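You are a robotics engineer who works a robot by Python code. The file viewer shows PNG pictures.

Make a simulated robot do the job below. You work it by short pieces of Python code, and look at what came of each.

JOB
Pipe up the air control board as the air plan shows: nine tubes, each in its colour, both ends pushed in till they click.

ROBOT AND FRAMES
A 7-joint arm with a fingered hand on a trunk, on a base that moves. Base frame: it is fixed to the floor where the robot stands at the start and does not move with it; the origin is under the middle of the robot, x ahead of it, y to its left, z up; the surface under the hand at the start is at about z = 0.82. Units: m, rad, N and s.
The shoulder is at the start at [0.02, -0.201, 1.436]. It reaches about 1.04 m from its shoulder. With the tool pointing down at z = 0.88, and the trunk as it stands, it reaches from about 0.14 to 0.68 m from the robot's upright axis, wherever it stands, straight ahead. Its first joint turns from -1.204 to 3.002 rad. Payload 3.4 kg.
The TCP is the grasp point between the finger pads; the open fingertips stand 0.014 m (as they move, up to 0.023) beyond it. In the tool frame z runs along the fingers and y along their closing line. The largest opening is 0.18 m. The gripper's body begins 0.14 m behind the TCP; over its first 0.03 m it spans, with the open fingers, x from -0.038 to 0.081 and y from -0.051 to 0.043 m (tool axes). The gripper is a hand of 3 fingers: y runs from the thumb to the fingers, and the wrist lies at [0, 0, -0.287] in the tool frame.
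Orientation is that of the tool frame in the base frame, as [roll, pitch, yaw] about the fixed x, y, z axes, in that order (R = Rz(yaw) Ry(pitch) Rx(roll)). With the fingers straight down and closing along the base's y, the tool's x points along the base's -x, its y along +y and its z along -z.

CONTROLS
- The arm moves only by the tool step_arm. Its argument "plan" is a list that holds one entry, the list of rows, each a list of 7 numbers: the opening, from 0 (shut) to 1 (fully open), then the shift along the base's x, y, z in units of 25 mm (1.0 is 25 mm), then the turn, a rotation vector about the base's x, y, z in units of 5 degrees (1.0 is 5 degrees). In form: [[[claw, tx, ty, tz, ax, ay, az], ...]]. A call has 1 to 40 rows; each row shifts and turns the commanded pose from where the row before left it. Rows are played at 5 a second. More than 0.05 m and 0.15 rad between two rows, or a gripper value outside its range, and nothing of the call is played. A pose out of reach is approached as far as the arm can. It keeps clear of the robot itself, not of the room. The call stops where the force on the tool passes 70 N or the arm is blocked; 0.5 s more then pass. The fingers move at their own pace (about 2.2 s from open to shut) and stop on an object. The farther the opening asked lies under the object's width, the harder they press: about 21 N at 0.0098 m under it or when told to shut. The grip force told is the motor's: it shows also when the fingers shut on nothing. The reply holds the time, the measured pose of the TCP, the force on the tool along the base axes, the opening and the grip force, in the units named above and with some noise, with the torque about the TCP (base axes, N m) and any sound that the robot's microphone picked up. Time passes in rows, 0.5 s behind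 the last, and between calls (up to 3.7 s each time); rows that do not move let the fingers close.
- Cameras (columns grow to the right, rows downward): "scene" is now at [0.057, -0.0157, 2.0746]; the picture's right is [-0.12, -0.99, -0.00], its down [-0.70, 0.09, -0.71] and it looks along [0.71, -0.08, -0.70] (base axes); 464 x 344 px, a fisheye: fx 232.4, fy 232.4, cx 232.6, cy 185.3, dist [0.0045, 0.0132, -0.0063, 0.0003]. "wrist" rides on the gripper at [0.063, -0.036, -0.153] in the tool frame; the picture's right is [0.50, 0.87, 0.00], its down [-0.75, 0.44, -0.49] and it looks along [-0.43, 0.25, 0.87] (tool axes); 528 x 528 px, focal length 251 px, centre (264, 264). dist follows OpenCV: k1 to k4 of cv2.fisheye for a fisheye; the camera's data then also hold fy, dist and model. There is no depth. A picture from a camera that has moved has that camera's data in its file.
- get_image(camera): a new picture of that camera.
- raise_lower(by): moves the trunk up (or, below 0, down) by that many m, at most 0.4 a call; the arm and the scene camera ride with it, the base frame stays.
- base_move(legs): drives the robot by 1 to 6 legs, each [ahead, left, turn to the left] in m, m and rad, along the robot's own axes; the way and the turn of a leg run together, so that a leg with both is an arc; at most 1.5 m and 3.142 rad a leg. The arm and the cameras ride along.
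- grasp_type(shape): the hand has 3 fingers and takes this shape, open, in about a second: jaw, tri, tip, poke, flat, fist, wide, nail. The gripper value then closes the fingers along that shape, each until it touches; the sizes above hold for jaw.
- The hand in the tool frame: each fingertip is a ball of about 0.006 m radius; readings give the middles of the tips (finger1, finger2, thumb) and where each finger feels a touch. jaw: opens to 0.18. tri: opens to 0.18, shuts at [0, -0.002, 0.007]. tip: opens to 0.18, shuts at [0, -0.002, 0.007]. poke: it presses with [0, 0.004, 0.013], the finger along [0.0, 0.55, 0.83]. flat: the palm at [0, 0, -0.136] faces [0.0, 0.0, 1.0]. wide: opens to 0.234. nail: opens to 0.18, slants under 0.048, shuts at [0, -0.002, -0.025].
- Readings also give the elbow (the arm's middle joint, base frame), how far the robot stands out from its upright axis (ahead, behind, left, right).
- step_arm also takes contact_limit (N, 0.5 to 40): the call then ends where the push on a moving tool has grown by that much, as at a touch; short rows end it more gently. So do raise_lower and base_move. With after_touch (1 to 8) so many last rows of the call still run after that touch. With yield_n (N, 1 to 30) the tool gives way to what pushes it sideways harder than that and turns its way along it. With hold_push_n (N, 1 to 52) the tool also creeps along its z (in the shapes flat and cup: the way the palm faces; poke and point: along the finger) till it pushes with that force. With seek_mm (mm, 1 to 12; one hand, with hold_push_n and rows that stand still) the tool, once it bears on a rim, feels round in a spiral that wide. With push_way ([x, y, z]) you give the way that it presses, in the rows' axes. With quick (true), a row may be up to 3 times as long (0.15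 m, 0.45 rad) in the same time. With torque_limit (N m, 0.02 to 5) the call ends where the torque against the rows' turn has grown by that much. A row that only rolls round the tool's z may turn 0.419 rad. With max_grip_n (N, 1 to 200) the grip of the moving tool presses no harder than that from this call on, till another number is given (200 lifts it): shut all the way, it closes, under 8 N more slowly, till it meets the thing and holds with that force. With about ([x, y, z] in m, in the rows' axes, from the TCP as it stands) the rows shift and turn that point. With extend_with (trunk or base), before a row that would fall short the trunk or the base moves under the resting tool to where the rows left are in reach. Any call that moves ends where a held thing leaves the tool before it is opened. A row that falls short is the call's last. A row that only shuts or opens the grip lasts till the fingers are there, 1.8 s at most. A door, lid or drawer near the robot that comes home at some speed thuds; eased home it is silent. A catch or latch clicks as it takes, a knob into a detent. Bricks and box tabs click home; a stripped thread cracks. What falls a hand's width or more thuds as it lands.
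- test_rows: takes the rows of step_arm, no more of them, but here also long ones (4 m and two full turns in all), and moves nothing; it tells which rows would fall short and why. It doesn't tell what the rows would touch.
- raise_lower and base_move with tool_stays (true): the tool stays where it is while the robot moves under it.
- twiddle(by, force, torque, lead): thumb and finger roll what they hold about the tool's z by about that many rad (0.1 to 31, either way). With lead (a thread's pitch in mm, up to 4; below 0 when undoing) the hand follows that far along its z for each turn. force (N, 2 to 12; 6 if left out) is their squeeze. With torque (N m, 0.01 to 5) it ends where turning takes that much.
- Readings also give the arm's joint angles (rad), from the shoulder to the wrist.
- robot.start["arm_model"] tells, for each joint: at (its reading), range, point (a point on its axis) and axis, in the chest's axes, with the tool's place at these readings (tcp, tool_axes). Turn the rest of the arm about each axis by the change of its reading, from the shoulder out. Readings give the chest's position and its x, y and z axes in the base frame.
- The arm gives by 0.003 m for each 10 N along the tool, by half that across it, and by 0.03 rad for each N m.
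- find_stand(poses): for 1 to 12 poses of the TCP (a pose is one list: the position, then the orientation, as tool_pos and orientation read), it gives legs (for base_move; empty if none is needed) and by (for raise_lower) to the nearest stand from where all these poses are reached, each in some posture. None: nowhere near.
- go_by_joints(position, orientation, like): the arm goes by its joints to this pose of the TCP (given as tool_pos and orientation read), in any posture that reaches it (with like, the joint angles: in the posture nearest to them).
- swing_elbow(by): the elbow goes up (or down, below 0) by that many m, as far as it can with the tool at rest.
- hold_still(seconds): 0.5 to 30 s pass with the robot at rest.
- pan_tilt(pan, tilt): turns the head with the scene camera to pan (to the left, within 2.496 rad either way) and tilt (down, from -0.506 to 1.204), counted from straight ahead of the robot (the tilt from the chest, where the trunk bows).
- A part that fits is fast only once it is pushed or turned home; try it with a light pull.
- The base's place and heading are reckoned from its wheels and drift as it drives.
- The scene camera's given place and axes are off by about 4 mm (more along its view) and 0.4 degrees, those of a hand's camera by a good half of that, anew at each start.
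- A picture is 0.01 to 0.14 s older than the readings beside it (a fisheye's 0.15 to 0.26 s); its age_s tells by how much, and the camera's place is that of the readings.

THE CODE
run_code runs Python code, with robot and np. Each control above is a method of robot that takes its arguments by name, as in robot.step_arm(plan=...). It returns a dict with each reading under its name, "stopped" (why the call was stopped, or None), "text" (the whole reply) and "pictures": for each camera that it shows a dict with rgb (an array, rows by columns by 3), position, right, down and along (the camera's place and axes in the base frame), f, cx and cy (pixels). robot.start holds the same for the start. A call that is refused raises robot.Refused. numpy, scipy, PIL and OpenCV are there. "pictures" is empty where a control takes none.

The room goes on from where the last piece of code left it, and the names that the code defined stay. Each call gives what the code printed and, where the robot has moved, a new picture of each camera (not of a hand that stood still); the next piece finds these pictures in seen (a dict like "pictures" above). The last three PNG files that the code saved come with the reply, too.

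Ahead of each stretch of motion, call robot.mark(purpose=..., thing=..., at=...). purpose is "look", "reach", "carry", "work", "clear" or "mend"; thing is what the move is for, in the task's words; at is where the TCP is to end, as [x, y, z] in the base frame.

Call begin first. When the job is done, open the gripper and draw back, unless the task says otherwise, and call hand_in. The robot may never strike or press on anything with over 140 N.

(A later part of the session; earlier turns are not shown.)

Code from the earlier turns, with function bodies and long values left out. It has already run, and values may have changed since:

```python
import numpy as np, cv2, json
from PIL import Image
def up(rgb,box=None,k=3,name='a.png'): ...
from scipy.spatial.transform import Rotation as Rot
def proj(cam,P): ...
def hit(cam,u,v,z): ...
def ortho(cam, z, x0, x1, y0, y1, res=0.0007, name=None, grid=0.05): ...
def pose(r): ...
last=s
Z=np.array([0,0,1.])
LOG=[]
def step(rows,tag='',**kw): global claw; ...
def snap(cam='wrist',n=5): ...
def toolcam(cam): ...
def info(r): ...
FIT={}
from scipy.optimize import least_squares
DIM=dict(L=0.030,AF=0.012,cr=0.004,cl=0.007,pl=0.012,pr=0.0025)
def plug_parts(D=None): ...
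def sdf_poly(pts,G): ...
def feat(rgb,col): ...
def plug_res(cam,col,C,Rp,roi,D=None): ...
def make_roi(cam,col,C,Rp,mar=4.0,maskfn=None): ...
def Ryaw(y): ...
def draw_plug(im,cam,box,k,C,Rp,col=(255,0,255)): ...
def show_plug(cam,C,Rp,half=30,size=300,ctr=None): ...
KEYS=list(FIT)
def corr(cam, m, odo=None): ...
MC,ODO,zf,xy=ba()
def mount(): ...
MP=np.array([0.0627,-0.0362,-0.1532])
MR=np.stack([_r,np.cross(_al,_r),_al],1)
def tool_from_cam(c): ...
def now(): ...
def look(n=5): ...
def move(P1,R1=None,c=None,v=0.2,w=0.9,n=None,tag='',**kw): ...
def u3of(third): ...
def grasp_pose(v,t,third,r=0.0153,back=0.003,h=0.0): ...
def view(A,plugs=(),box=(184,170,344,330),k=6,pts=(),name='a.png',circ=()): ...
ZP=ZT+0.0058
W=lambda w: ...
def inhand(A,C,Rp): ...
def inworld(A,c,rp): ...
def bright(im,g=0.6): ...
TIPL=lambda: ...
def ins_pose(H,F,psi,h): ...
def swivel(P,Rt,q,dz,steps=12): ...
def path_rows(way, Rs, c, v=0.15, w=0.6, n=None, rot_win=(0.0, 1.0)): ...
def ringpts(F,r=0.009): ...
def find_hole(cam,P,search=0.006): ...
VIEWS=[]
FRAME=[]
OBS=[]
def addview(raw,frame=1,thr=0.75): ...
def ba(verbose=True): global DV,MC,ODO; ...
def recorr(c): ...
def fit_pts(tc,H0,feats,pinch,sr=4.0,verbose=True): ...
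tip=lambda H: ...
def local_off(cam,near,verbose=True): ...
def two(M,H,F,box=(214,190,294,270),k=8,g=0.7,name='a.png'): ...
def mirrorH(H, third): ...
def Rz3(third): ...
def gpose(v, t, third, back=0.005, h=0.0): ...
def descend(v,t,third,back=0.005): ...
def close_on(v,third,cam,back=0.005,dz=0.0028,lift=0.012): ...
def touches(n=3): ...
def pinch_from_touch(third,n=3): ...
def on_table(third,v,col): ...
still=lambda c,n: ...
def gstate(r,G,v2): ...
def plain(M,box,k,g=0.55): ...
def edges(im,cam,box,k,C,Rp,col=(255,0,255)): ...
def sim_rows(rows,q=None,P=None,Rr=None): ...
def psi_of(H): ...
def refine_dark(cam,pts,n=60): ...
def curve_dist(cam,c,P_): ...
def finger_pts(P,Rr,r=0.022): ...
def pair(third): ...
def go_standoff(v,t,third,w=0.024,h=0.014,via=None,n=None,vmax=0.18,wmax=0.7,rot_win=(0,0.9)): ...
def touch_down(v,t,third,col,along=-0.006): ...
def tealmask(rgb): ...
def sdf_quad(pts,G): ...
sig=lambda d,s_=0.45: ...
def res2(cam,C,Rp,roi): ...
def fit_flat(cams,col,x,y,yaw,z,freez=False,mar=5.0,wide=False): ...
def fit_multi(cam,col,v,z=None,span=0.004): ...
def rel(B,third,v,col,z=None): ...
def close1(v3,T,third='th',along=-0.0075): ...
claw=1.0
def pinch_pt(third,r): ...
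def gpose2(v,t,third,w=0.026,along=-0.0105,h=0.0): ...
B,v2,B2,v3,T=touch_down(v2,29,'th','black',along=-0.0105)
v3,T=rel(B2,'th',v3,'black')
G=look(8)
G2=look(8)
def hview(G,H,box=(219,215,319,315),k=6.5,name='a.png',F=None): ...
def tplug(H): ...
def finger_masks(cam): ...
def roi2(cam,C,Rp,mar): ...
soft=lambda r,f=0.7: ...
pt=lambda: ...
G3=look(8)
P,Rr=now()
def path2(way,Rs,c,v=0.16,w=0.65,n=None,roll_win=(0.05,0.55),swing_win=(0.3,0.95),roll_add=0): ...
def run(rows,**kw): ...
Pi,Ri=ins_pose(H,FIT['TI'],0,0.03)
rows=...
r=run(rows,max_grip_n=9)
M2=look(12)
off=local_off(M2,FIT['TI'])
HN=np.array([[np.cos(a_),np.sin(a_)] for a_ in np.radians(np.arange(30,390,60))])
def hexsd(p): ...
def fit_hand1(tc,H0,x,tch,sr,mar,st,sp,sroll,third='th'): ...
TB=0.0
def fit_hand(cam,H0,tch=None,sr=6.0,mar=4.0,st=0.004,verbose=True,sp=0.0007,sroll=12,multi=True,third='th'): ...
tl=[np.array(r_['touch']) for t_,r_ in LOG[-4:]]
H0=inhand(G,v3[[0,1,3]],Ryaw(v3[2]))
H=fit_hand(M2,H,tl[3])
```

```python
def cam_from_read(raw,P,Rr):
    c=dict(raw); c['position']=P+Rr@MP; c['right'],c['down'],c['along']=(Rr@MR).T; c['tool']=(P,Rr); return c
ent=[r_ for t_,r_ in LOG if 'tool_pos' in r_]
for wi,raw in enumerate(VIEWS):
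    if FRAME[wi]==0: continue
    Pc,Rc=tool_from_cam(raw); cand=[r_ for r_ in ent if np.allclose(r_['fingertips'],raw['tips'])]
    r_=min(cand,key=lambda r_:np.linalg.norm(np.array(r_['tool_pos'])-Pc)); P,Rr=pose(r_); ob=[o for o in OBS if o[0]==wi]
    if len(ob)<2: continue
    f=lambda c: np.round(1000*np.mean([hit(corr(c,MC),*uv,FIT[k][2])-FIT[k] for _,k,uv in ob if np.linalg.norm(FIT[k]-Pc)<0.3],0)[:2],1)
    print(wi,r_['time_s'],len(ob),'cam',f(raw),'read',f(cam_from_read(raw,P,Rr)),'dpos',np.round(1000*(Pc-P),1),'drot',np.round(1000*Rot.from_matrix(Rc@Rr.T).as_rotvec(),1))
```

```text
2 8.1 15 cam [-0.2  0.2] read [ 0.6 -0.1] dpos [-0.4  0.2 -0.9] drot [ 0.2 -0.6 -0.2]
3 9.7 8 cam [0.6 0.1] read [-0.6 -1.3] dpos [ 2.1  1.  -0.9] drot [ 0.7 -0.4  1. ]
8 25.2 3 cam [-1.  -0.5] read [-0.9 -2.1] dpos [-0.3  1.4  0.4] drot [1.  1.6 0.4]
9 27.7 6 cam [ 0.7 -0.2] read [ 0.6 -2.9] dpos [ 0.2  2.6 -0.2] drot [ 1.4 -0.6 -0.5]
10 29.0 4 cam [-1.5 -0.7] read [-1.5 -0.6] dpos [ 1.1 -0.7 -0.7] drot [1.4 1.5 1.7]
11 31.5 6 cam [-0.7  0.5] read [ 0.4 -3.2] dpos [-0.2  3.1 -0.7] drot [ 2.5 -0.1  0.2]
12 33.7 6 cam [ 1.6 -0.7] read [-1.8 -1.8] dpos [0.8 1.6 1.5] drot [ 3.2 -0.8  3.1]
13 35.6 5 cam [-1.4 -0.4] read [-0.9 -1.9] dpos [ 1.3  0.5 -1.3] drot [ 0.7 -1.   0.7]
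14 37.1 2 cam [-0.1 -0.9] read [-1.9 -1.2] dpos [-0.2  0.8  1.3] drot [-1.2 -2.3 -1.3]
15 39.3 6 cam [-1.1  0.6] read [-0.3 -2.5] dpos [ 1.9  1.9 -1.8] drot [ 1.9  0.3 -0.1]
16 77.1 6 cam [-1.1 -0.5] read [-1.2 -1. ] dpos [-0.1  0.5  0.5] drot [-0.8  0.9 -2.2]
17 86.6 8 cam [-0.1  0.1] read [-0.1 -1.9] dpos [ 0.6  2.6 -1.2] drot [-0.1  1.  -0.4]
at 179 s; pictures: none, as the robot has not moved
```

```python
def aim(key,H,n=8,sr=3,show=True,tch=None,third='th'):
    M=look(n); Hn=fit_hand(M,H,tch,sr=sr,multi=False,third=third); off=local_off(M,FIT[key]); F=FIT[key]+off
    C,Rp=inworld(M,*Hn); d=C+Rp[:,0]*TIPL()-F; print('tip-F mm',np.round(1000*d,1),'axis tilt deg',np.round(np.degrees(Rp[:2,0]),1))
    if show: hview(M,Hn,box=(204,200,314,310),k=5,F=F)
    return M,Hn,F,d
addview(M2['raw'],thr=0.85)
F=FIT['TI']+off; Pi,Ri=ins_pose(H,F,psi_of(H),0.008); r=move(Pi,Ri,n=5); info(r)
M3,H,F,d=aim('TI',H)
```

```text
t 180.9 stop: None pos [0.7461, -0.3635, 0.8822] F [0.0, 0.1, -0.1] T [0.05, 0.0, 0.01] w 0.0106 ff 9.1 q [0.035, 0.581, -0.009, 1.419, 0.7, -0.492, -0.169] elb [0.1634, -0.2469, 1.1144]
  tips [[0.0103, 0.0063, -0.0243], [-0.0115, 0.0057, -0.025], [0.0001, -0.0095, -0.0255]] {'touch': [[0.0061, 0.0085, -0.0209], [-0.0062, 0.0074, -0.0212], [-0.0003, -0.0059, -0.0213]]}
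shift [ 0.1  0.  -0.2] rot [-0.8  2.  -0.2] e 0.39 axis [ 0.017 -0.814  0.58 ] beta 54.5 tip [  0.6 -13.8  -7.5] touch [[0.1, -6.1, -1.5], [0.6, 6.2, -1.7], [11.5, 1.3, 6.6]]
  TO [ 0.2 -1.4] 0.89;  VAC [ 0.7 -0.2] 0.86;
tip-F mm [1.  0.6 8.8] axis tilt deg [ 1.9 -0.1]
at 181 s; pictures: scene, wrist, a.png
```

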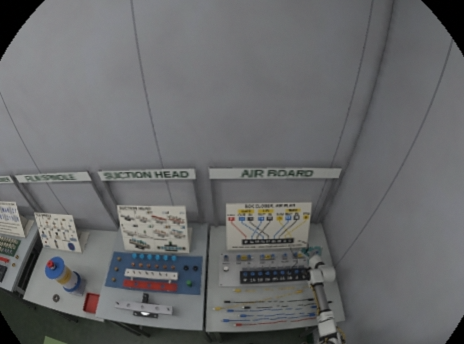

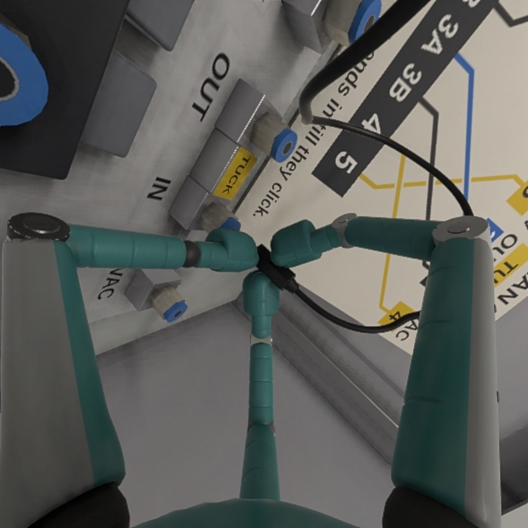

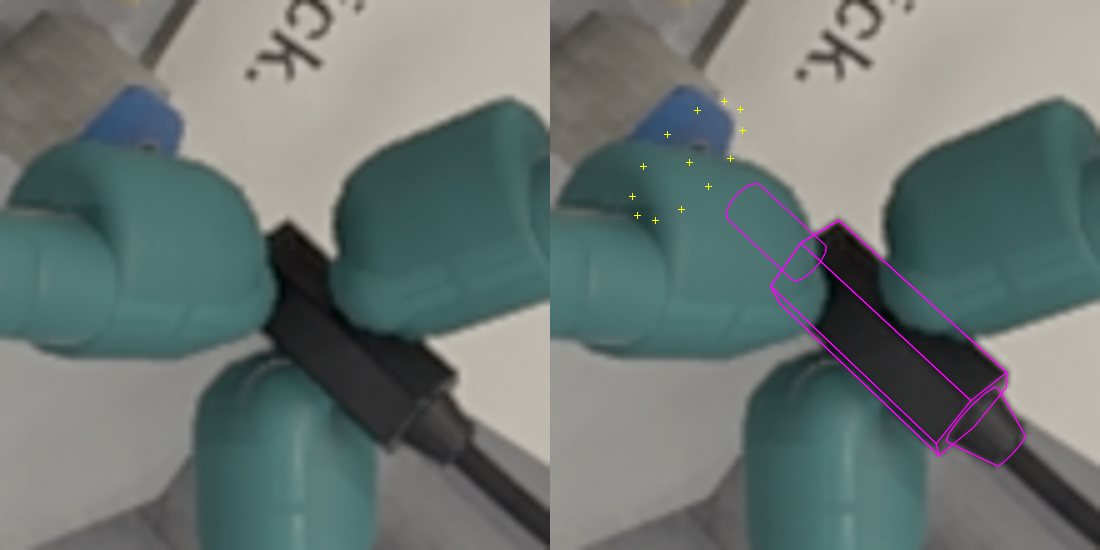

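```python
print(M3['position'])
robot.mark(purpose='work',thing='push black tube end into TUCK IN',at=(M3['tool'][0]-d-[0,0,0.012]).tolist())
rows=[[claw,-d[0]/0.025,-d[1]/0.025,-0.003/0.025,0,0,0]]+[[claw,0,0,-0.002/0.025,0,0,0]]*7
r=step(rows,contact_limit=3); info(r)
M4,H4,F,d=aim('TI',H,sr=5)
```

```text
[ 0.59936573 -0.29806563  0.93751351]
t 182.9 stop: stopped in row 7: the force on the tool changed by as much as was asked; the commanded pose now lies on the row's line, as far along as the tool got pos [0.7449, -0.3649, 0.8749] F [0.1, 0.0, 0.7] T [0.0, -0.01, 0.03] w 0.0108 ff 9.4 q [0.04, 0.583, -0.023, 1.393, 0.717, -0.469, -0.185] elb [0.162, -0.2423, 1.1137]
  tips [[0.0117, 0.0066, -0.0248], [-0.0115, 0.0057, -0.025], [-0.0001, -0.0086, -0.0263]] {'touch': [[0.0057, 0.0078, -0.021], [-0.007, 0.0077, -0.0212], [-0.0004, -0.0069, -0.021]], 'stopped in row 7': "the force on the tool changed by as much as was asked; the commanded pose now lies on the row's line, as far along as the tool got"}
shift [-0.7  0.6 -0.9] rot [-0.2 -5.4 -3.3] e 0.37 axis [ 0.082 -0.86   0.504] beta 59.7 tip [  1.6 -13.9  -9.2] touch [[1.6, -6.1, -0.3], [0.5, 6.5, -1.1], [13.7, 1.6, 6.5]]
  BLOW [-0.1  0.1] 0.89;  TO [0.2 0.2] 0.89;
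tip-F mm [-0.6  1.1  0.1] axis tilt deg [-3.3  3.5]
at 183 s; pictures: scene, wrist, a.png
```

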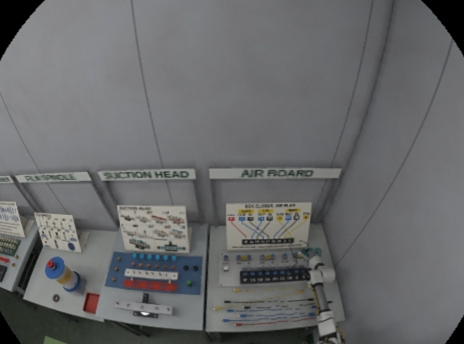

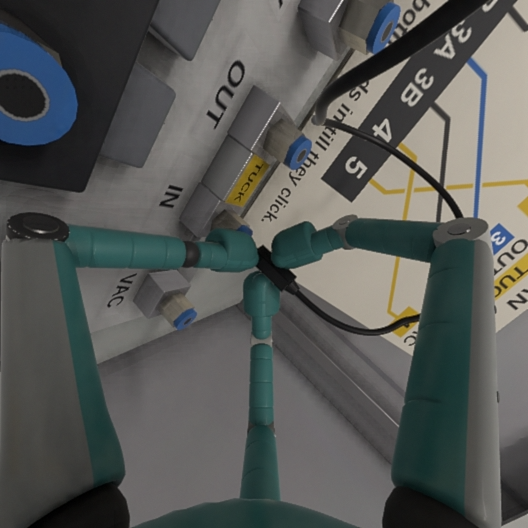

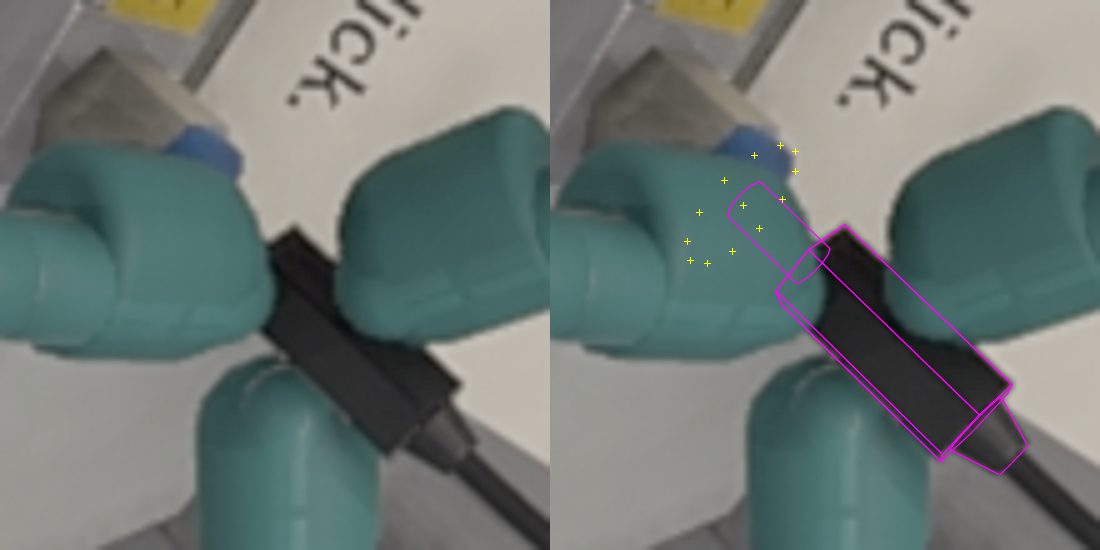

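```python
import inspect
M,H5,F,d=aim('TI',H4)
Image.fromarray(up(M['rgb'],2) if False else cv2.resize(M['rgb'],None,fx=2,fy=2,interpolation=cv2.INTER_CUBIC)).save('b.png')
S=snap('scene',5); Image.fromarray(cv2.resize(S['rgb'],None,fx=2.5,fy=2.5,interpolation=cv2.INTER_CUBIC)).save('c.png')
tplug(H5)
```

```text
shift [ 0.   0.1 -0.2] rot [-0.1 -2.3 -0.8] e 0.37 axis [ 0.099 -0.877  0.47 ] beta 61.9 tip [  2.  -14.3  -9.9] touch [[1.6, -6.2, -0.2], [0.4, 6.4, -1.0], [13.9, 1.7, 6.2]]
  BLOW [-0.1  0.1] 0.89;  TO [0.2 0.2] 0.89;
tip-F mm [-1.4  1.4  0.2] axis tilt deg [-5.4  4.5]
  touches in plug frame [[1.6, -6.2, -0.2], [0.4, 6.4, -1.0], [13.9, 1.7, 6.2]]
at 183 s; pictures: a.png, b.png, c.png
```

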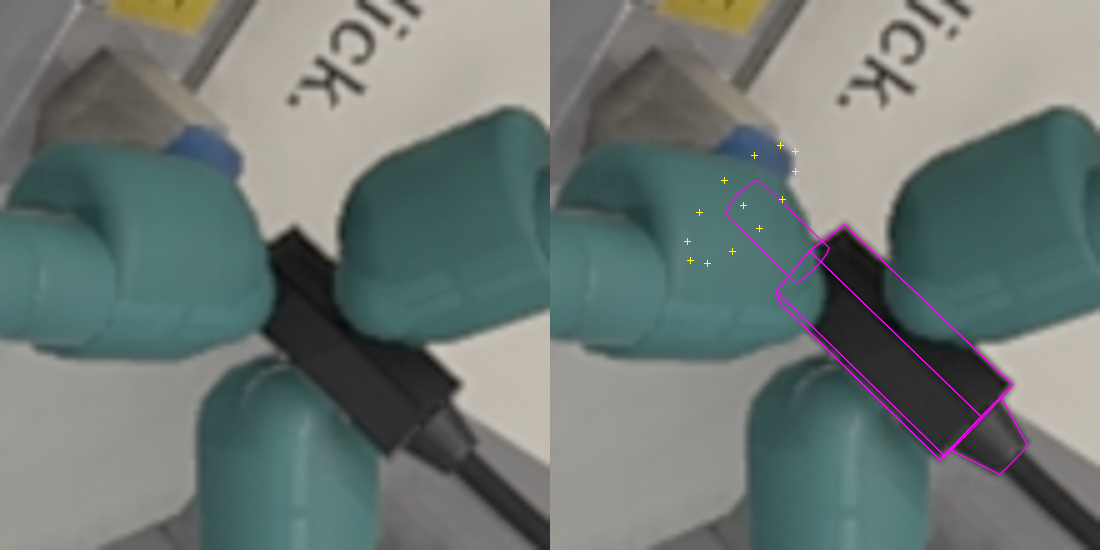

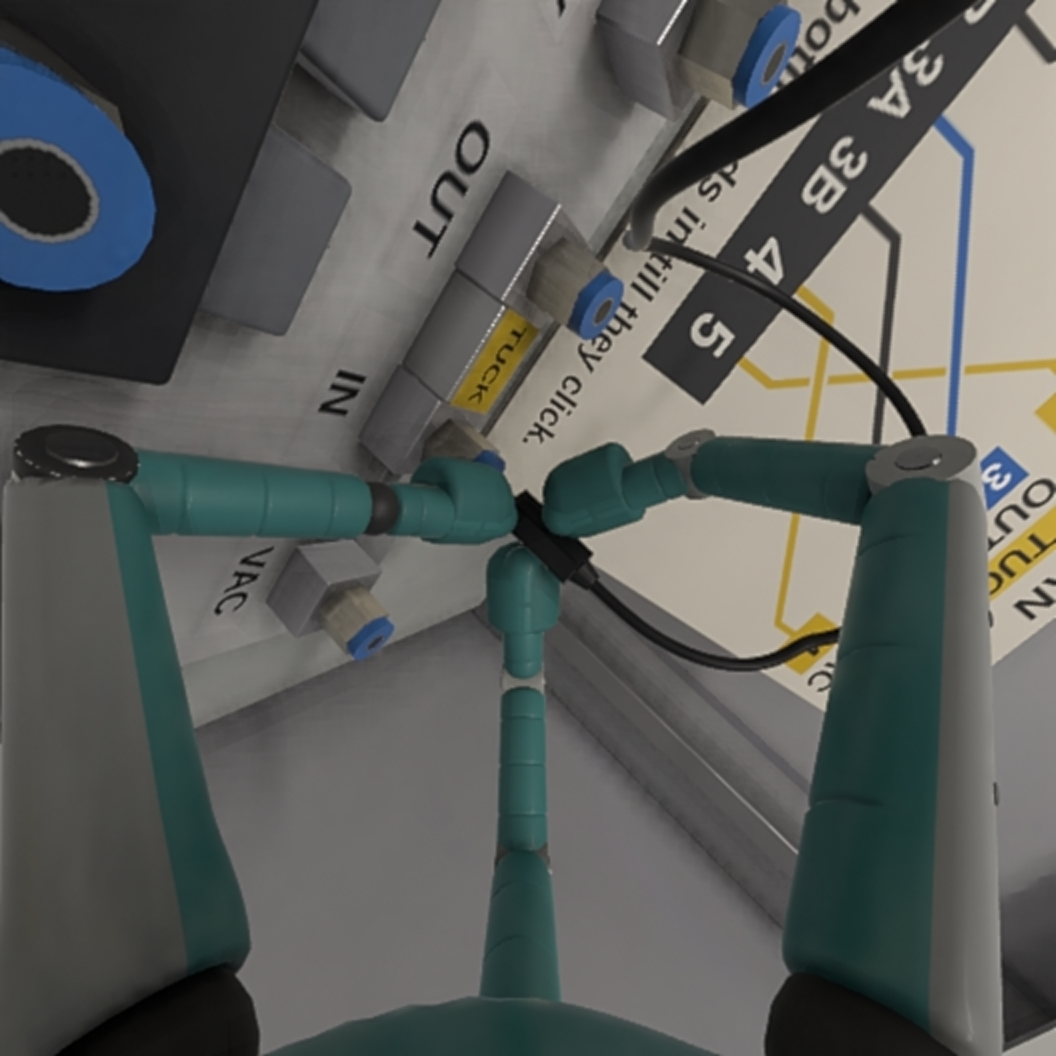

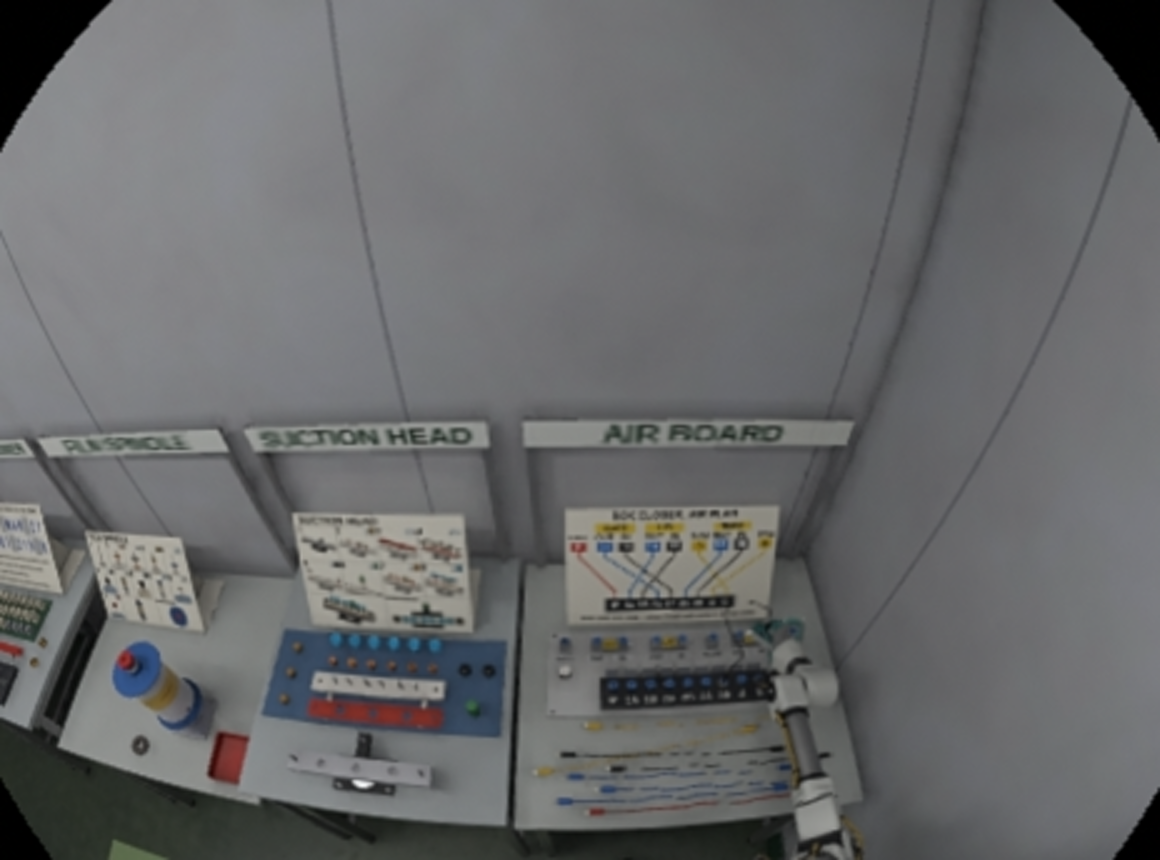

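```python
P,Rr=M['tool']; C,Rp=inworld(M,*H5); tp=C+Rp[:,0]*TIPL()
rv=np.cross(Rp[:,0],-Z)*0.5
robot.mark(purpose='work',thing='black tube plug into TUCK IN',at=(P+[0.0014,-0.0014,-0.008]).tolist())
dP=np.array([0.0014,-0.0014,0.0])
rows=[[0,*(dP/2/0.025),*(np.degrees(rv)/5/2)]]*2+[[0,0,0,-0.002/0.025,0,0,0]]*5
r=step(rows,about=(tp-P).tolist(),contact_limit=5); info(r)
M,H6,F,d=aim('TI',H5); tplug(H6)
```

```text
t 184.9 stop: stopped in row 7: the force on the tool changed by as much as was asked; the commanded pose now lies on the row's line, as far along as the tool got pos [0.7476, -0.3656, 0.8716] F [-0.1, 1.7, 1.5] T [0.02, 0.06, 0.01] w 0.0106 ff 8.8 q [0.031, 0.562, -0.023, 1.368, 0.695, -0.391, -0.222] elb [0.1602, -0.2356, 1.1099]
  tips [[0.0112, 0.0062, -0.0244], [-0.0105, 0.0055, -0.0249], [0.0, -0.0058, -0.0292]] {'touch': [[0.0062, 0.0067, -0.0211], [-0.0059, 0.0063, -0.0198], [0.0001, -0.0038, -0.0246]], 'stopped in row 7': "the force on the tool changed by as much as was asked; the commanded pose now lies on the row's line, as far along as the tool got"}
shift [-3.4 -0.6  0.9] rot [-0.6  0.2  1.6] e 0.37 axis [ 0.072 -0.878  0.473] beta 61.7 tip [  1.6 -11.8 -12.2] touch [[5.8, -6.1, -0.5], [5.9, 5.9, -2.3], [13.0, 1.0, 7.1]]
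  BLOW [-5.  -1.3] 0.88;  TO [-5.   0.3] 0.89;
tip-F mm [ 3.4 -0.2 -1.3] axis tilt deg [-2.5  0.6]
  touches in plug frame [[5.8, -6.1, -0.5], [5.9, 5.9, -2.3], [13.0, 1.0, 7.1]]
at 185 s; pictures: scene, wrist, a.png
```

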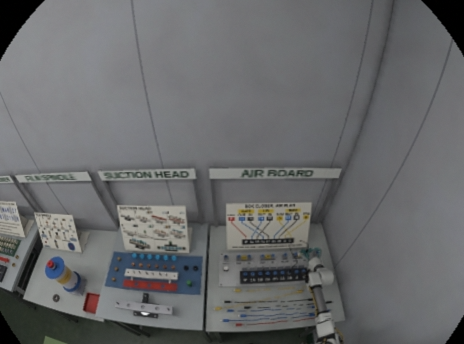

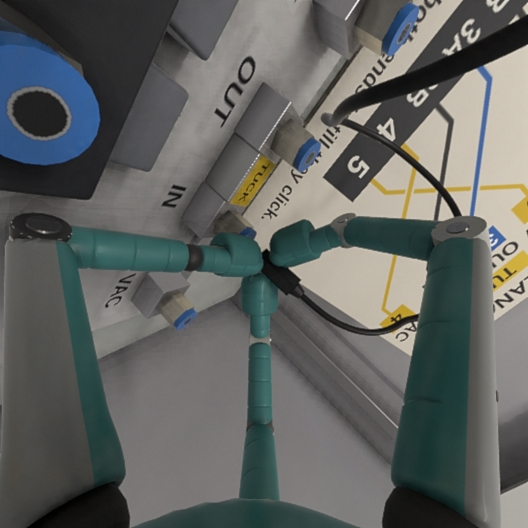

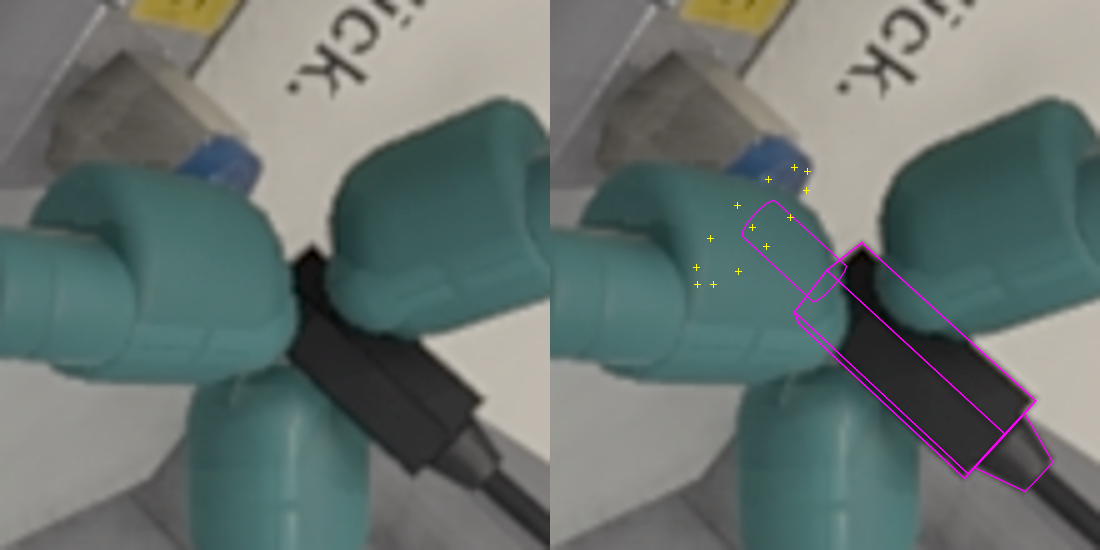

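```python
print(MC)
def holes_px(cam,search=0.009,minsc=0.8,maxd=0.32):
    out={}
    for k in KEYS:
        if (FIT[k]-cam['position'])@cam['along']<0.02: continue
        uv=proj(cam,FIT[k]); dist=np.linalg.norm(FIT[k]-cam['position'])
        if uv.min()>8 and uv.max()<520 and dist<maxd:
            Q,sc,im=find_hole(cam,FIT[k],search)
            if sc>minsc: out[k]=(proj(cam,Q),sc,Q-FIT[k],im)
    return out
def moved(cam,x,piv):
    Rd=Rot.from_rotvec(x[3:]).as_matrix(); c=dict(cam)
    c['position']=piv+Rd@(cam['position']-piv)+x[:3]
    for k in ['right','down','along']: c[k]=Rd@cam[k]
    Pt,Rt=cam['tool']; c['tool']=(piv+Rd@(Pt-piv)+x[:3],Rd@Rt); return c
def refine(cam,verbose=True,skip=(),sp=0.0012,sa=0.007,**kw):
    hp={k:v for k,v in holes_px(cam,**kw).items() if k not in skip}; piv=cam['tool'][0]-cam['tool'][1][:,2]*0.1
    def res(x):
        c=moved(cam,x,piv); o=[x[:3]/sp,x[3:]/sa]
        for k,(uv,sc,_,_) in hp.items():
            d=np.linalg.norm(FIT[k]-cam['position']); o.append((proj(c,FIT[k])-uv)/np.hypot(0.35,0.0003/d*251))
        return np.concatenate(o)
    o=least_squares(res,np.zeros(6),x_scale=[1e-3]*3+[1e-2]*3,loss='soft_l1',f_scale=1.5); c=moved(cam,o.x,piv)
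    if verbose: print('refine',np.round(o.x[:3]*1000,1),np.round(np.degrees(o.x[3:]),2),{k:np.round(proj(c,FIT[k])-v[0],1).tolist() for k,v in hp.items()})
    c['hp']=hp; return c
M2=refine(M,minsc=0.6)
for k,v in M2['hp'].items(): print(k,np.round(v[0],1),round(v[1],2),np.round(1000*v[2],1))
Image.fromarray(np.hstack([v[3] for v in M2['hp'].values()])).save('b.png')
C,Rp=inworld(M2,*H6); print('tip-F',np.round(1000*(C+Rp[:,0]*TIPL()-FIT['TI']),1),np.round(np.degrees(Rp[:2,0]),1))
hview(M2,H6,box=(204,200,314,310),k=5,F=FIT['TI'])
```

```text
[-1.71075047e-03  1.12702484e-03 -3.09436574e-04  1.68047995e-03
 -6.05273018e-04 -3.82865916e-05]
refine [-0.6  0.4  1.7] [-0.13 -0.09 -0.47] {'BLOW': [-0.1, 0.1], 'TO': [0.4, -0.5], 'VAC': [-0.1, 0.4]}
BLOW [404.   33.2] 0.9 [-5.2 -1.4  0. ]
TO [309.9 158.5] 0.89 [-5.   0.3  0. ]
VAC [187.8 321.1] 0.71 [-4.1  6.4  0. ]
tip-F [-2.1 -0.7  0.5] [-2.4  0.5]
at 185 s; pictures: b.png, a.png
```

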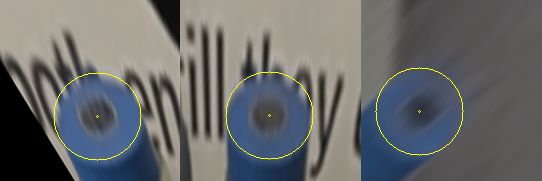

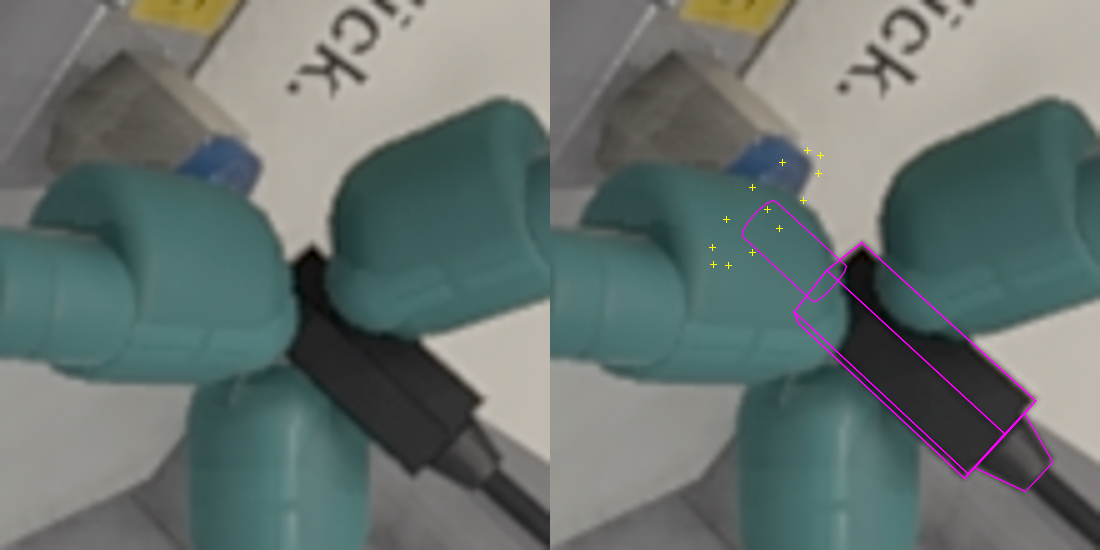

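```python
print(proj(M,FIT['5']),np.linalg.norm(FIT['5']-M['position']), M['position'])
im=ortho(M2,FIT['5'][2],FIT['5'][0]-0.015,FIT['5'][0]+0.015,FIT['5'][1]-0.015,FIT['5'][1]+0.015,0.00005,grid=0)
for rr in (0.003,0.004,0.0095): cv2.circle(im,(300,300),int(rr/0.00005),(255,255,0),1)
Image.fromarray(im).save('b.png')
Q,sc,im=find_hole(M2,FIT['5'],0.008); print(Q,sc)
```

```text
[ 48.98466251 125.08180319] 0.05665486661839342 [ 0.59662644 -0.29703191  0.91429823]
None -1
at 185 s; pictures: b.png
```

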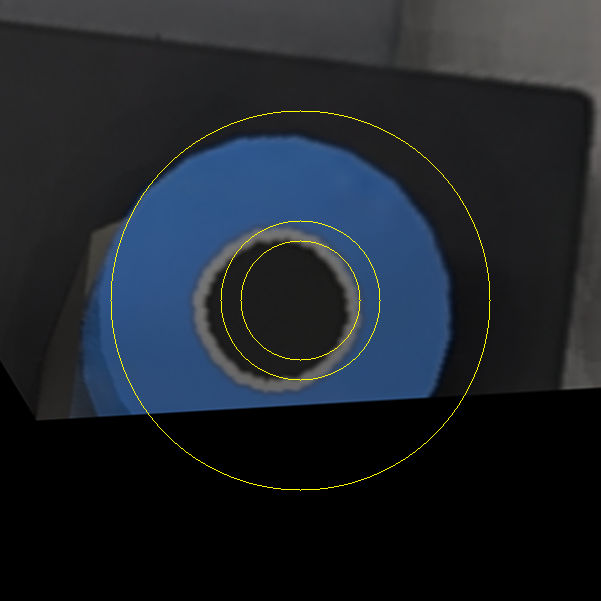

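```python
def find_hole2(cam,P,search=0.008):
    res=0.0002; h=0.020
    im=ortho(cam,P[2],P[0]-h,P[0]+h,P[1]-h,P[1]+h,res,grid=0).astype(np.float32)
    b=np.clip(im[...,2]-im[...,0],0,None); n=int(0.0062/res); yy,xx=np.mgrid[-n:n+1,-n:n+1]*res; rr=np.hypot(xx,yy)
    d=np.linalg.norm(P-cam['position']); sg=max(1.0,0.9*d/cam['f']/res)
    T=cv2.GaussianBlur((rr>0.0040).astype(np.float32),(0,0),sg); m=(rr<(0.0055 if d<0.09 else 0.0062)).astype(np.float32)
    M_=np.nan_to_num(cv2.matchTemplate(b,T,cv2.TM_CCOEFF_NORMED,mask=m),nan=-1,posinf=-1,neginf=-1)
    ringm=((rr>0.0046)&(rr<0.0058)).astype(np.float32); frac=cv2.matchTemplate((b>25).astype(np.float32),ringm/ringm.sum(),cv2.TM_CCORR)
    gi,gj=np.mgrid[:M_.shape[0],:M_.shape[1]]; ok=(np.hypot(gi+n-h/res,gj+n-h/res)*res<search)&(frac>0.85)
    Ms=np.where(ok,M_,-1); i,j=np.unravel_index(Ms.argmax(),M_.shape)
    if Ms.max()<0: return None,-1,im.astype(np.uint8)
    sub=lambda a,b_,c: np.clip(0.5*(a-c)/(a-2*b_+c+1e-12),-1,1)
    Q=np.array([P[0]+h-(i+sub(M_[i-1,j],M_[i,j],M_[i+1,j])+n)*res,P[1]+h-(j+sub(M_[i,j-1],M_[i,j],M_[i,j+1])+n)*res,P[2]])
    im=im.astype(np.uint8); cv2.circle(im,(j+n,i+n),int(0.009/res),(255,255,0),1); cv2.circle(im,(j+n,i+n),1,(255,255,0),1)
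    return Q,Ms.max(),im
find_hole=find_hole2
for it in range(1):
    M2=refine(M,minsc=0.6)
    for k,v in M2['hp'].items(): print(k,np.round(v[0],1),round(v[1],2),np.round(1000*v[2],1))
    Image.fromarray(np.hstack([v[3] for v in M2['hp'].values()])).save('b.png')
    C,Rp=inworld(M2,*H6); print('tip-F',np.round(1000*(C+Rp[:,0]*TIPL()-FIT['TI']),1),np.round(np.degrees(Rp[:2,0]),1))
M=look(10); M2=refine(M,minsc=0.6); H7=fit_hand(M,H6,sr=3,multi=False)
C,Rp=inworld(M2,*H7); print('tip-F',np.round(1000*(C+Rp[:,0]*TIPL()-FIT['TI']),1),np.round(np.degrees(Rp[:2,0]),1)); print(M['tool'][0],M2['tool'][0],last['tool_pos'])
hview(M2,H7,box=(204,200,314,310),k=5,F=FIT['TI'])
```

```text
refine [-0.1 -0.3  2.2] [-0.02  0.3  -0.2 ] {'5': [0.2, 0.6], 'BLOW': [-0.1, 0.0], 'TO': [0.6, -0.8], 'VAC': [-0.4, 0.4]}
5 [ 42.9 115.6] 0.92 [-1.   1.2  0. ]
BLOW [403.9  33.5] 0.95 [-5.1 -1.4  0. ]
TO [309.9 158.5] 0.94 [-4.9  0.3  0. ]
VAC [187.9 321.2] 0.74 [-4.   6.2  0. ]
tip-F [-2.  -0.9  0.6] [-2.8  0.6]
refine [-0.1 -0.3  2.2] [-0.03  0.3  -0.2 ] {'5': [0.3, 0.6], 'BLOW': [-0.1, 0.0], 'TO': [0.6, -0.8], 'VAC': [-0.4, 0.4]}
shift [ 0. -0.  0.] rot [-0.   0.2  0.1] e 0.37 axis [ 0.07  -0.876  0.476] beta 61.6 tip [  1.5 -11.7 -12.2] touch [[5.8, -6.1, -0.5], [5.9, 5.9, -2.3], [12.9, 1.0, 7.1]]
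tip-F [-2.  -0.9  0.6] [-2.7  0.5]
[ 0.74625477 -0.36294223  0.86980064] [ 0.74584426 -0.36355216  0.87156442] [0.7476, -0.3656, 0.8716]
at 185 s; pictures: b.png, a.png
```

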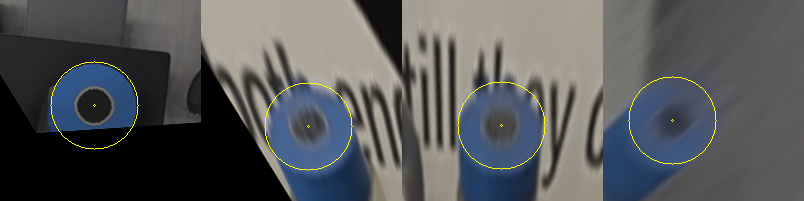

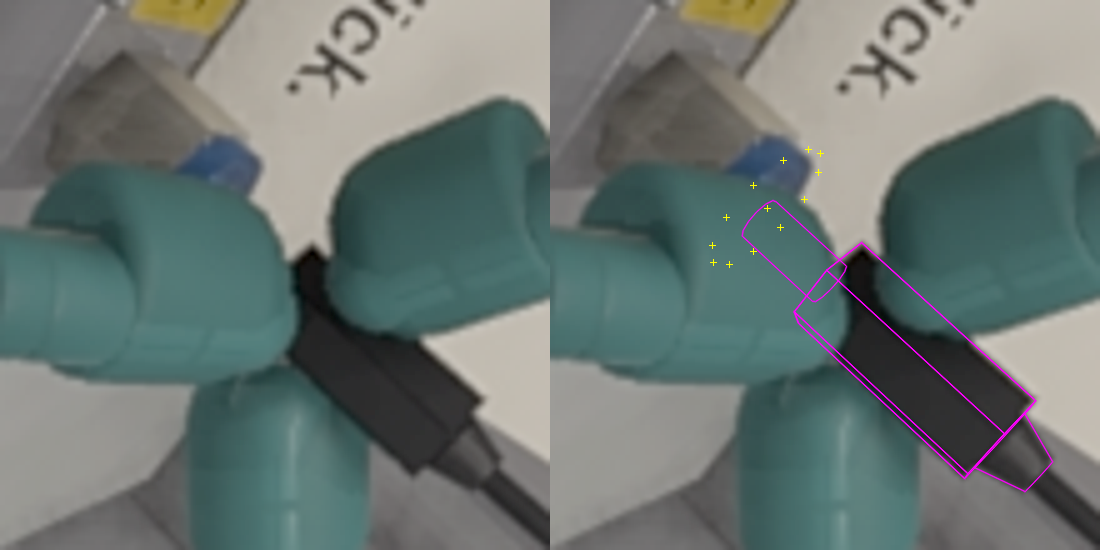

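```python
def aim(key,H,n=5,sr=3,show=True,tch=None,third='th',verbose=True):
    M=look(n); M2=refine(M,minsc=0.7,verbose=verbose); Hn=fit_hand(M,H,tch,sr=sr,multi=False,third=third); F=FIT[key]
    C,Rp=inworld(M2,*Hn); d=C+Rp[:,0]*TIPL()-F; print('tip-F mm',np.round(1000*d,1),'axis tilt deg',np.round(np.degrees(Rp[:2,0]),1))
    if show: hview(M2,Hn,box=(204,200,314,310),k=5,F=F)
    return M2,Hn,F,d
rows=[[0,0.001/0.025,0.0003/0.025,0.001/0.025,0,0,0],[0,0.001/0.025,0.0003/0.025,0,0,0,0],[0,0,0,0,0,0,0]]
r=step(rows); info(r)
M,H8,F,d=aim('TI',H7)
```

```text
t 185.8 stop: None pos [0.7478, -0.364, 0.872] F [-0.5, -0.4, -0.4] T [0.0, 0.01, 0.02] w 0.0107 ff 9.9 q [0.035, 0.559, -0.021, 1.372, 0.688, -0.394, -0.218] elb [0.1623, -0.236, 1.1092]
  tips [[0.0106, 0.0048, -0.0254], [-0.0103, 0.004, -0.0264], [0.0006, -0.0068, -0.0276]] {'touch': [[0.0056, 0.0058, -0.0194], [-0.0059, 0.0054, -0.0219], [-0.0011, -0.0042, -0.023]]}
refine [-0.   1.1 -0.2] [-0.06  0.05 -0.29] {'BLOW': [-0.2, 0.1], 'TO': [0.4, -0.5], 'VAC': [-0.1, 0.2]}
shift [ 0.9  0.1 -0.2] rot [ 1.6 -1.4  0.5] e 0.35 axis [ 0.063 -0.889  0.454] beta 63.0 tip [  1.3 -12.7 -12.2] touch [[6.4, -5.7, -1.5], [4.9, 5.9, -0.1], [13.3, 2.1, 5.6]]
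tip-F mm [-0.5 -0.2  1.2] axis tilt deg [-3.8  0.1]
at 186 s; pictures: scene, wrist, a.png
```

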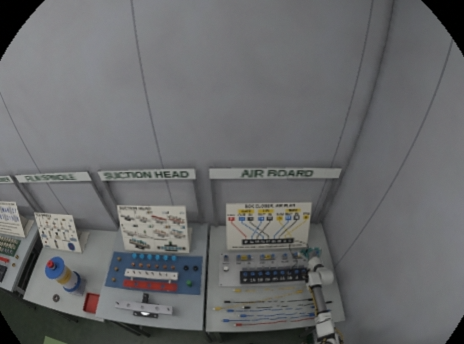

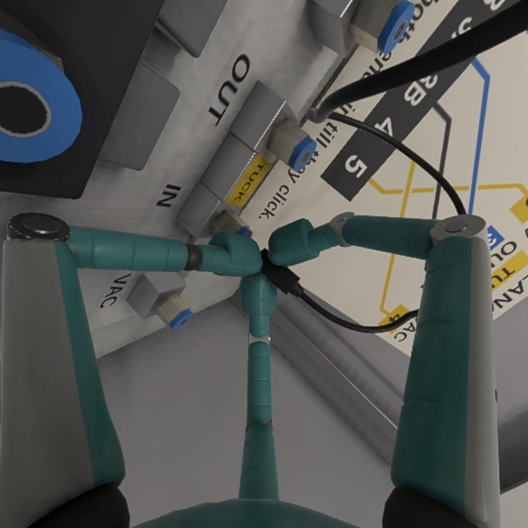

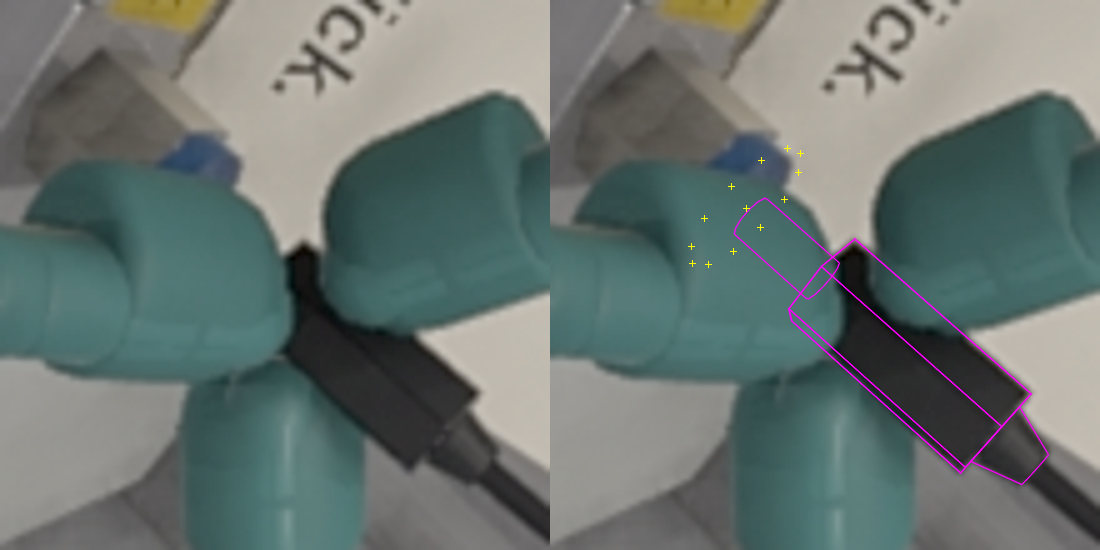

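```python
rows=[[0,0.0005/0.025,0.0002/0.025,-0.0015/0.025,0,0,0]]+[[0,0,0,-0.0018/0.025,0,0,0]]*4
r=step(rows,contact_limit=3); info(r)
M,H9,F,d=aim('TI',H8)
```

```text
t 187.5 stop: stopped in row 5: the force on the tool changed by as much as was asked; the commanded pose now lies on the row's line, as far along as the tool got pos [0.7478, -0.3647, 0.8675] F [-0.1, 0.0, 0.0] T [-0.01, -0.05, -0.05] w 0.0107 ff 9.1 q [0.038, 0.56, -0.03, 1.356, 0.698, -0.382, -0.225] elb [0.1663, -0.2388, 1.1119]
  tips [[0.0106, 0.0048, -0.0254], [-0.0108, 0.0037, -0.0262], [0.0008, -0.0067, -0.0286]] {'touch': [[0.0054, 0.0066, -0.0198], [-0.0064, 0.0051, -0.0219], [-0.0018, -0.005, -0.0225]], 'stopped in row 5': "the force on the tool changed by as much as was asked; the commanded pose now lies on the row's line, as far along as the tool got"}
refine [0.4 0.1 0.5] [ 0.08 -0.07  0.13] {'5': [-0.3, 0.4], 'BLOW': [-0.1, 0.2], 'TO': [0.5, -0.7]}
shift [-0.3  0.3 -0.1] rot [ 0.7  1.3 -1.5] e 0.38 axis [ 0.086 -0.876  0.475] beta 61.6 tip [  1.6 -12.1 -11.7] touch [[6.0, -5.7, -1.2], [5.3, 6.3, 0.1], [14.2, 3.0, 5.8]]
tip-F mm [ 0.7 -0.4 -3.7] axis tilt deg [-2.3  1.5]
at 187 s; pictures: scene, wrist, a.png
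```

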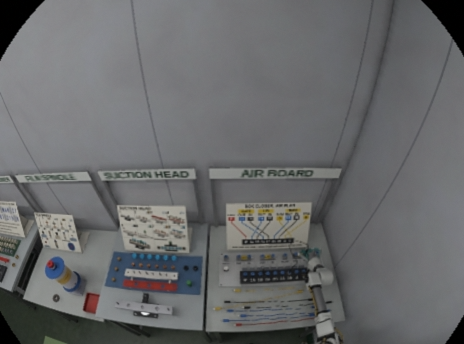

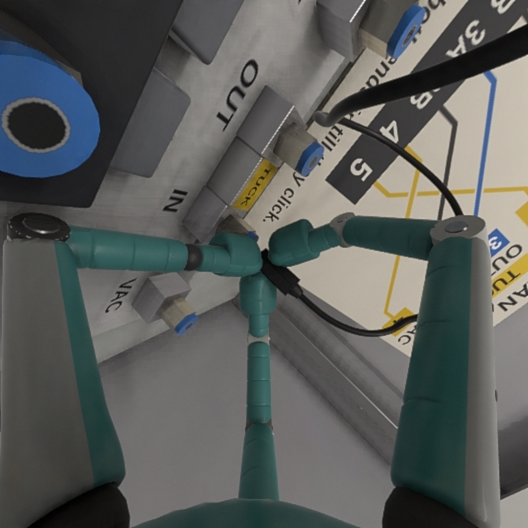

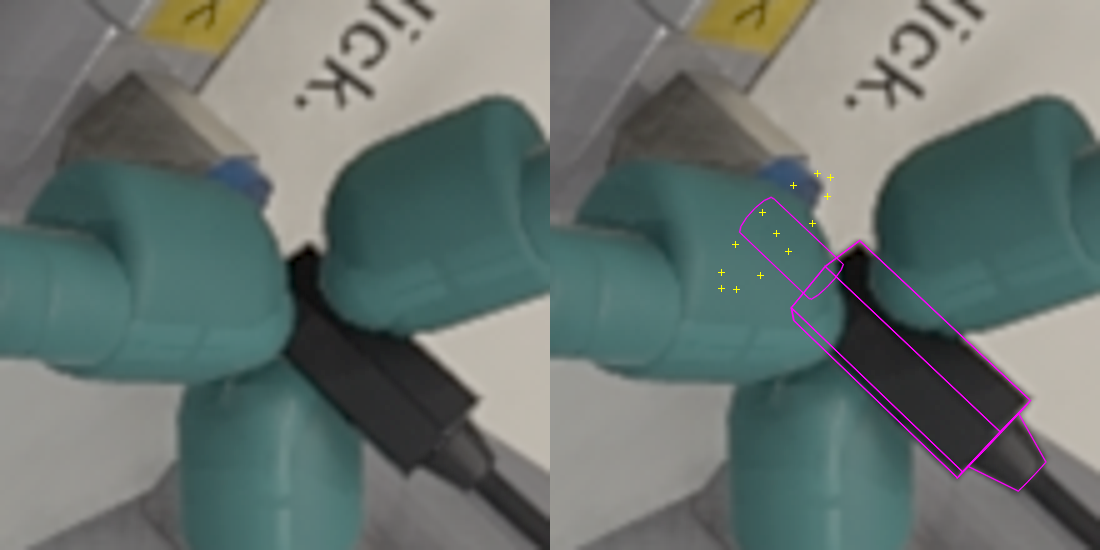

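```python
r=step(still(0,5),hold_push_n=4,push_way=[0,0,-1]); info(r)
M,H10,F,d=aim('TI',H9)
```

```text
t 188.6 stop: None pos [0.7483, -0.3642, 0.8671] F [1.6, 0.5, 4.1] T [0.02, 0.1, 0.0] w 0.0107 ff 9.4 q [0.04, 0.559, -0.031, 1.351, 0.7, -0.377, -0.229] elb [0.164, -0.2385, 1.1102]
  tips [[0.0106, 0.0048, -0.0254], [-0.0105, 0.0037, -0.0263], [0.0008, -0.0067, -0.0286]] {'mean force': [-0.12, 0.25, 2.64], 'touch': [[0.0057, 0.0061, -0.02], [-0.0055, 0.0051, -0.0222], [-0.0008, -0.0045, -0.0234]]}
refine [-0.7 -0.4  0.3] [ 0.09 -0.13  0.03] {'5': [-0.6, 0.3], 'BLOW': [-0.1, 0.3], 'TO': [0.6, -0.7]}
shift [-0.4 -0.6  0.2] rot [-0.9 -0.2  2.4] e 0.35 axis [ 0.044 -0.881  0.47 ] beta 61.9 tip [  1.1 -12.  -12.2] touch [[6.5, -5.6, -1.1], [5.8, 5.7, 0.3], [13.9, 1.9, 6.3]]
tip-F mm [ 0.6 -0.4 -3.6] axis tilt deg [-2.6 -1. ]
at 189 s; pictures: scene, wrist, a.png
```

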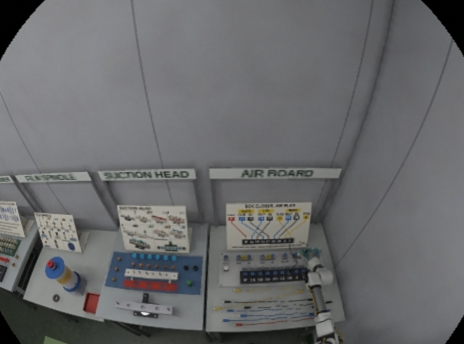

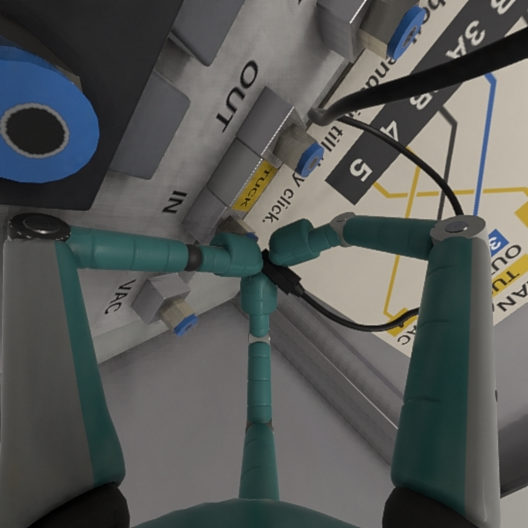

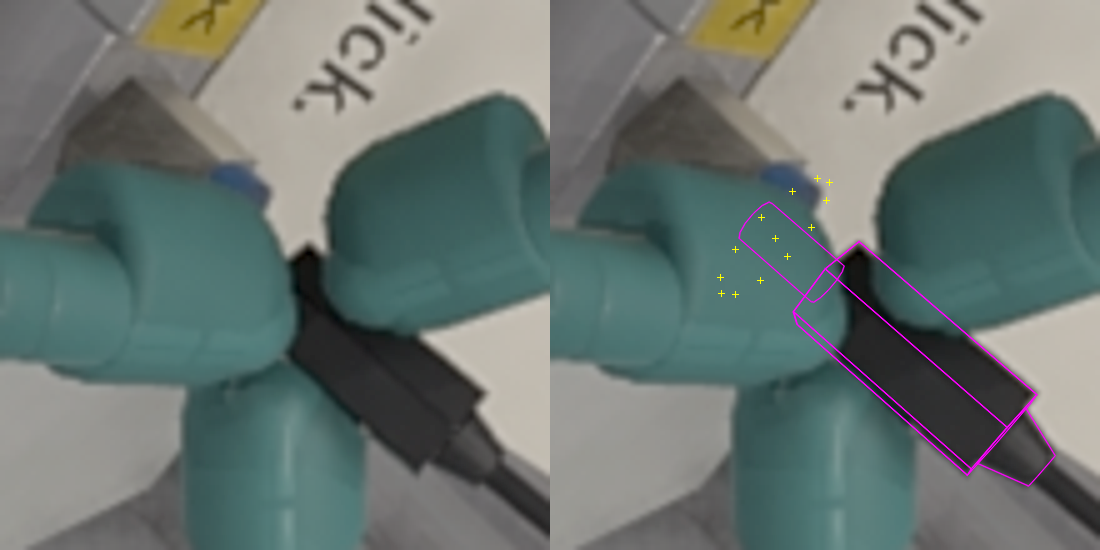

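```python
r=step(still(0,6),hold_push_n=10,push_way=[0,0,-1],max_grip_n=16); info(r)
M,H11,F,d=aim('TI',H10)
```

```text
t 190.4 stop: None pos [0.7478, -0.3646, 0.8609] F [0.1, 0.0, 6.1] T [0.05, 0.09, 0.0] w 0.0098 ff 16.3 q [0.049, 0.56, -0.045, 1.326, 0.714, -0.358, -0.241] elb [0.1677, -0.2353, 1.1086]
  tips [[0.0106, 0.0048, -0.0254], [-0.0101, 0.0037, -0.0268], [0.0003, -0.004, -0.0305]] {'mean force': [0.33, 0.47, 5.07], 'touch': [[0.006, 0.006, -0.0199], [-0.0051, 0.0057, -0.0205], [-0.0009, -0.0015, -0.0255]]}
refine [ 0.2 -0.1  1.2] [ 0.19 -0.1   0.06] {'5': [0.0, 0.1], 'BLOW': [0.1, 0.0]}
shift [-3.5 -0.3  0.7] rot [-0.1  1.4  1.2] e 0.33 axis [ 0.022 -0.871  0.49 ] beta 60.7 tip [  0.7  -9.  -13.9] touch [[10.0, -5.8, -1.6], [9.7, 5.3, -1.9], [13.7, 1.9, 6.3]]
tip-F mm [ 1.6 -0.8 -6.7] axis tilt deg [-1.2 -2.2]
at 190 s; pictures: scene, wrist, a.png
```

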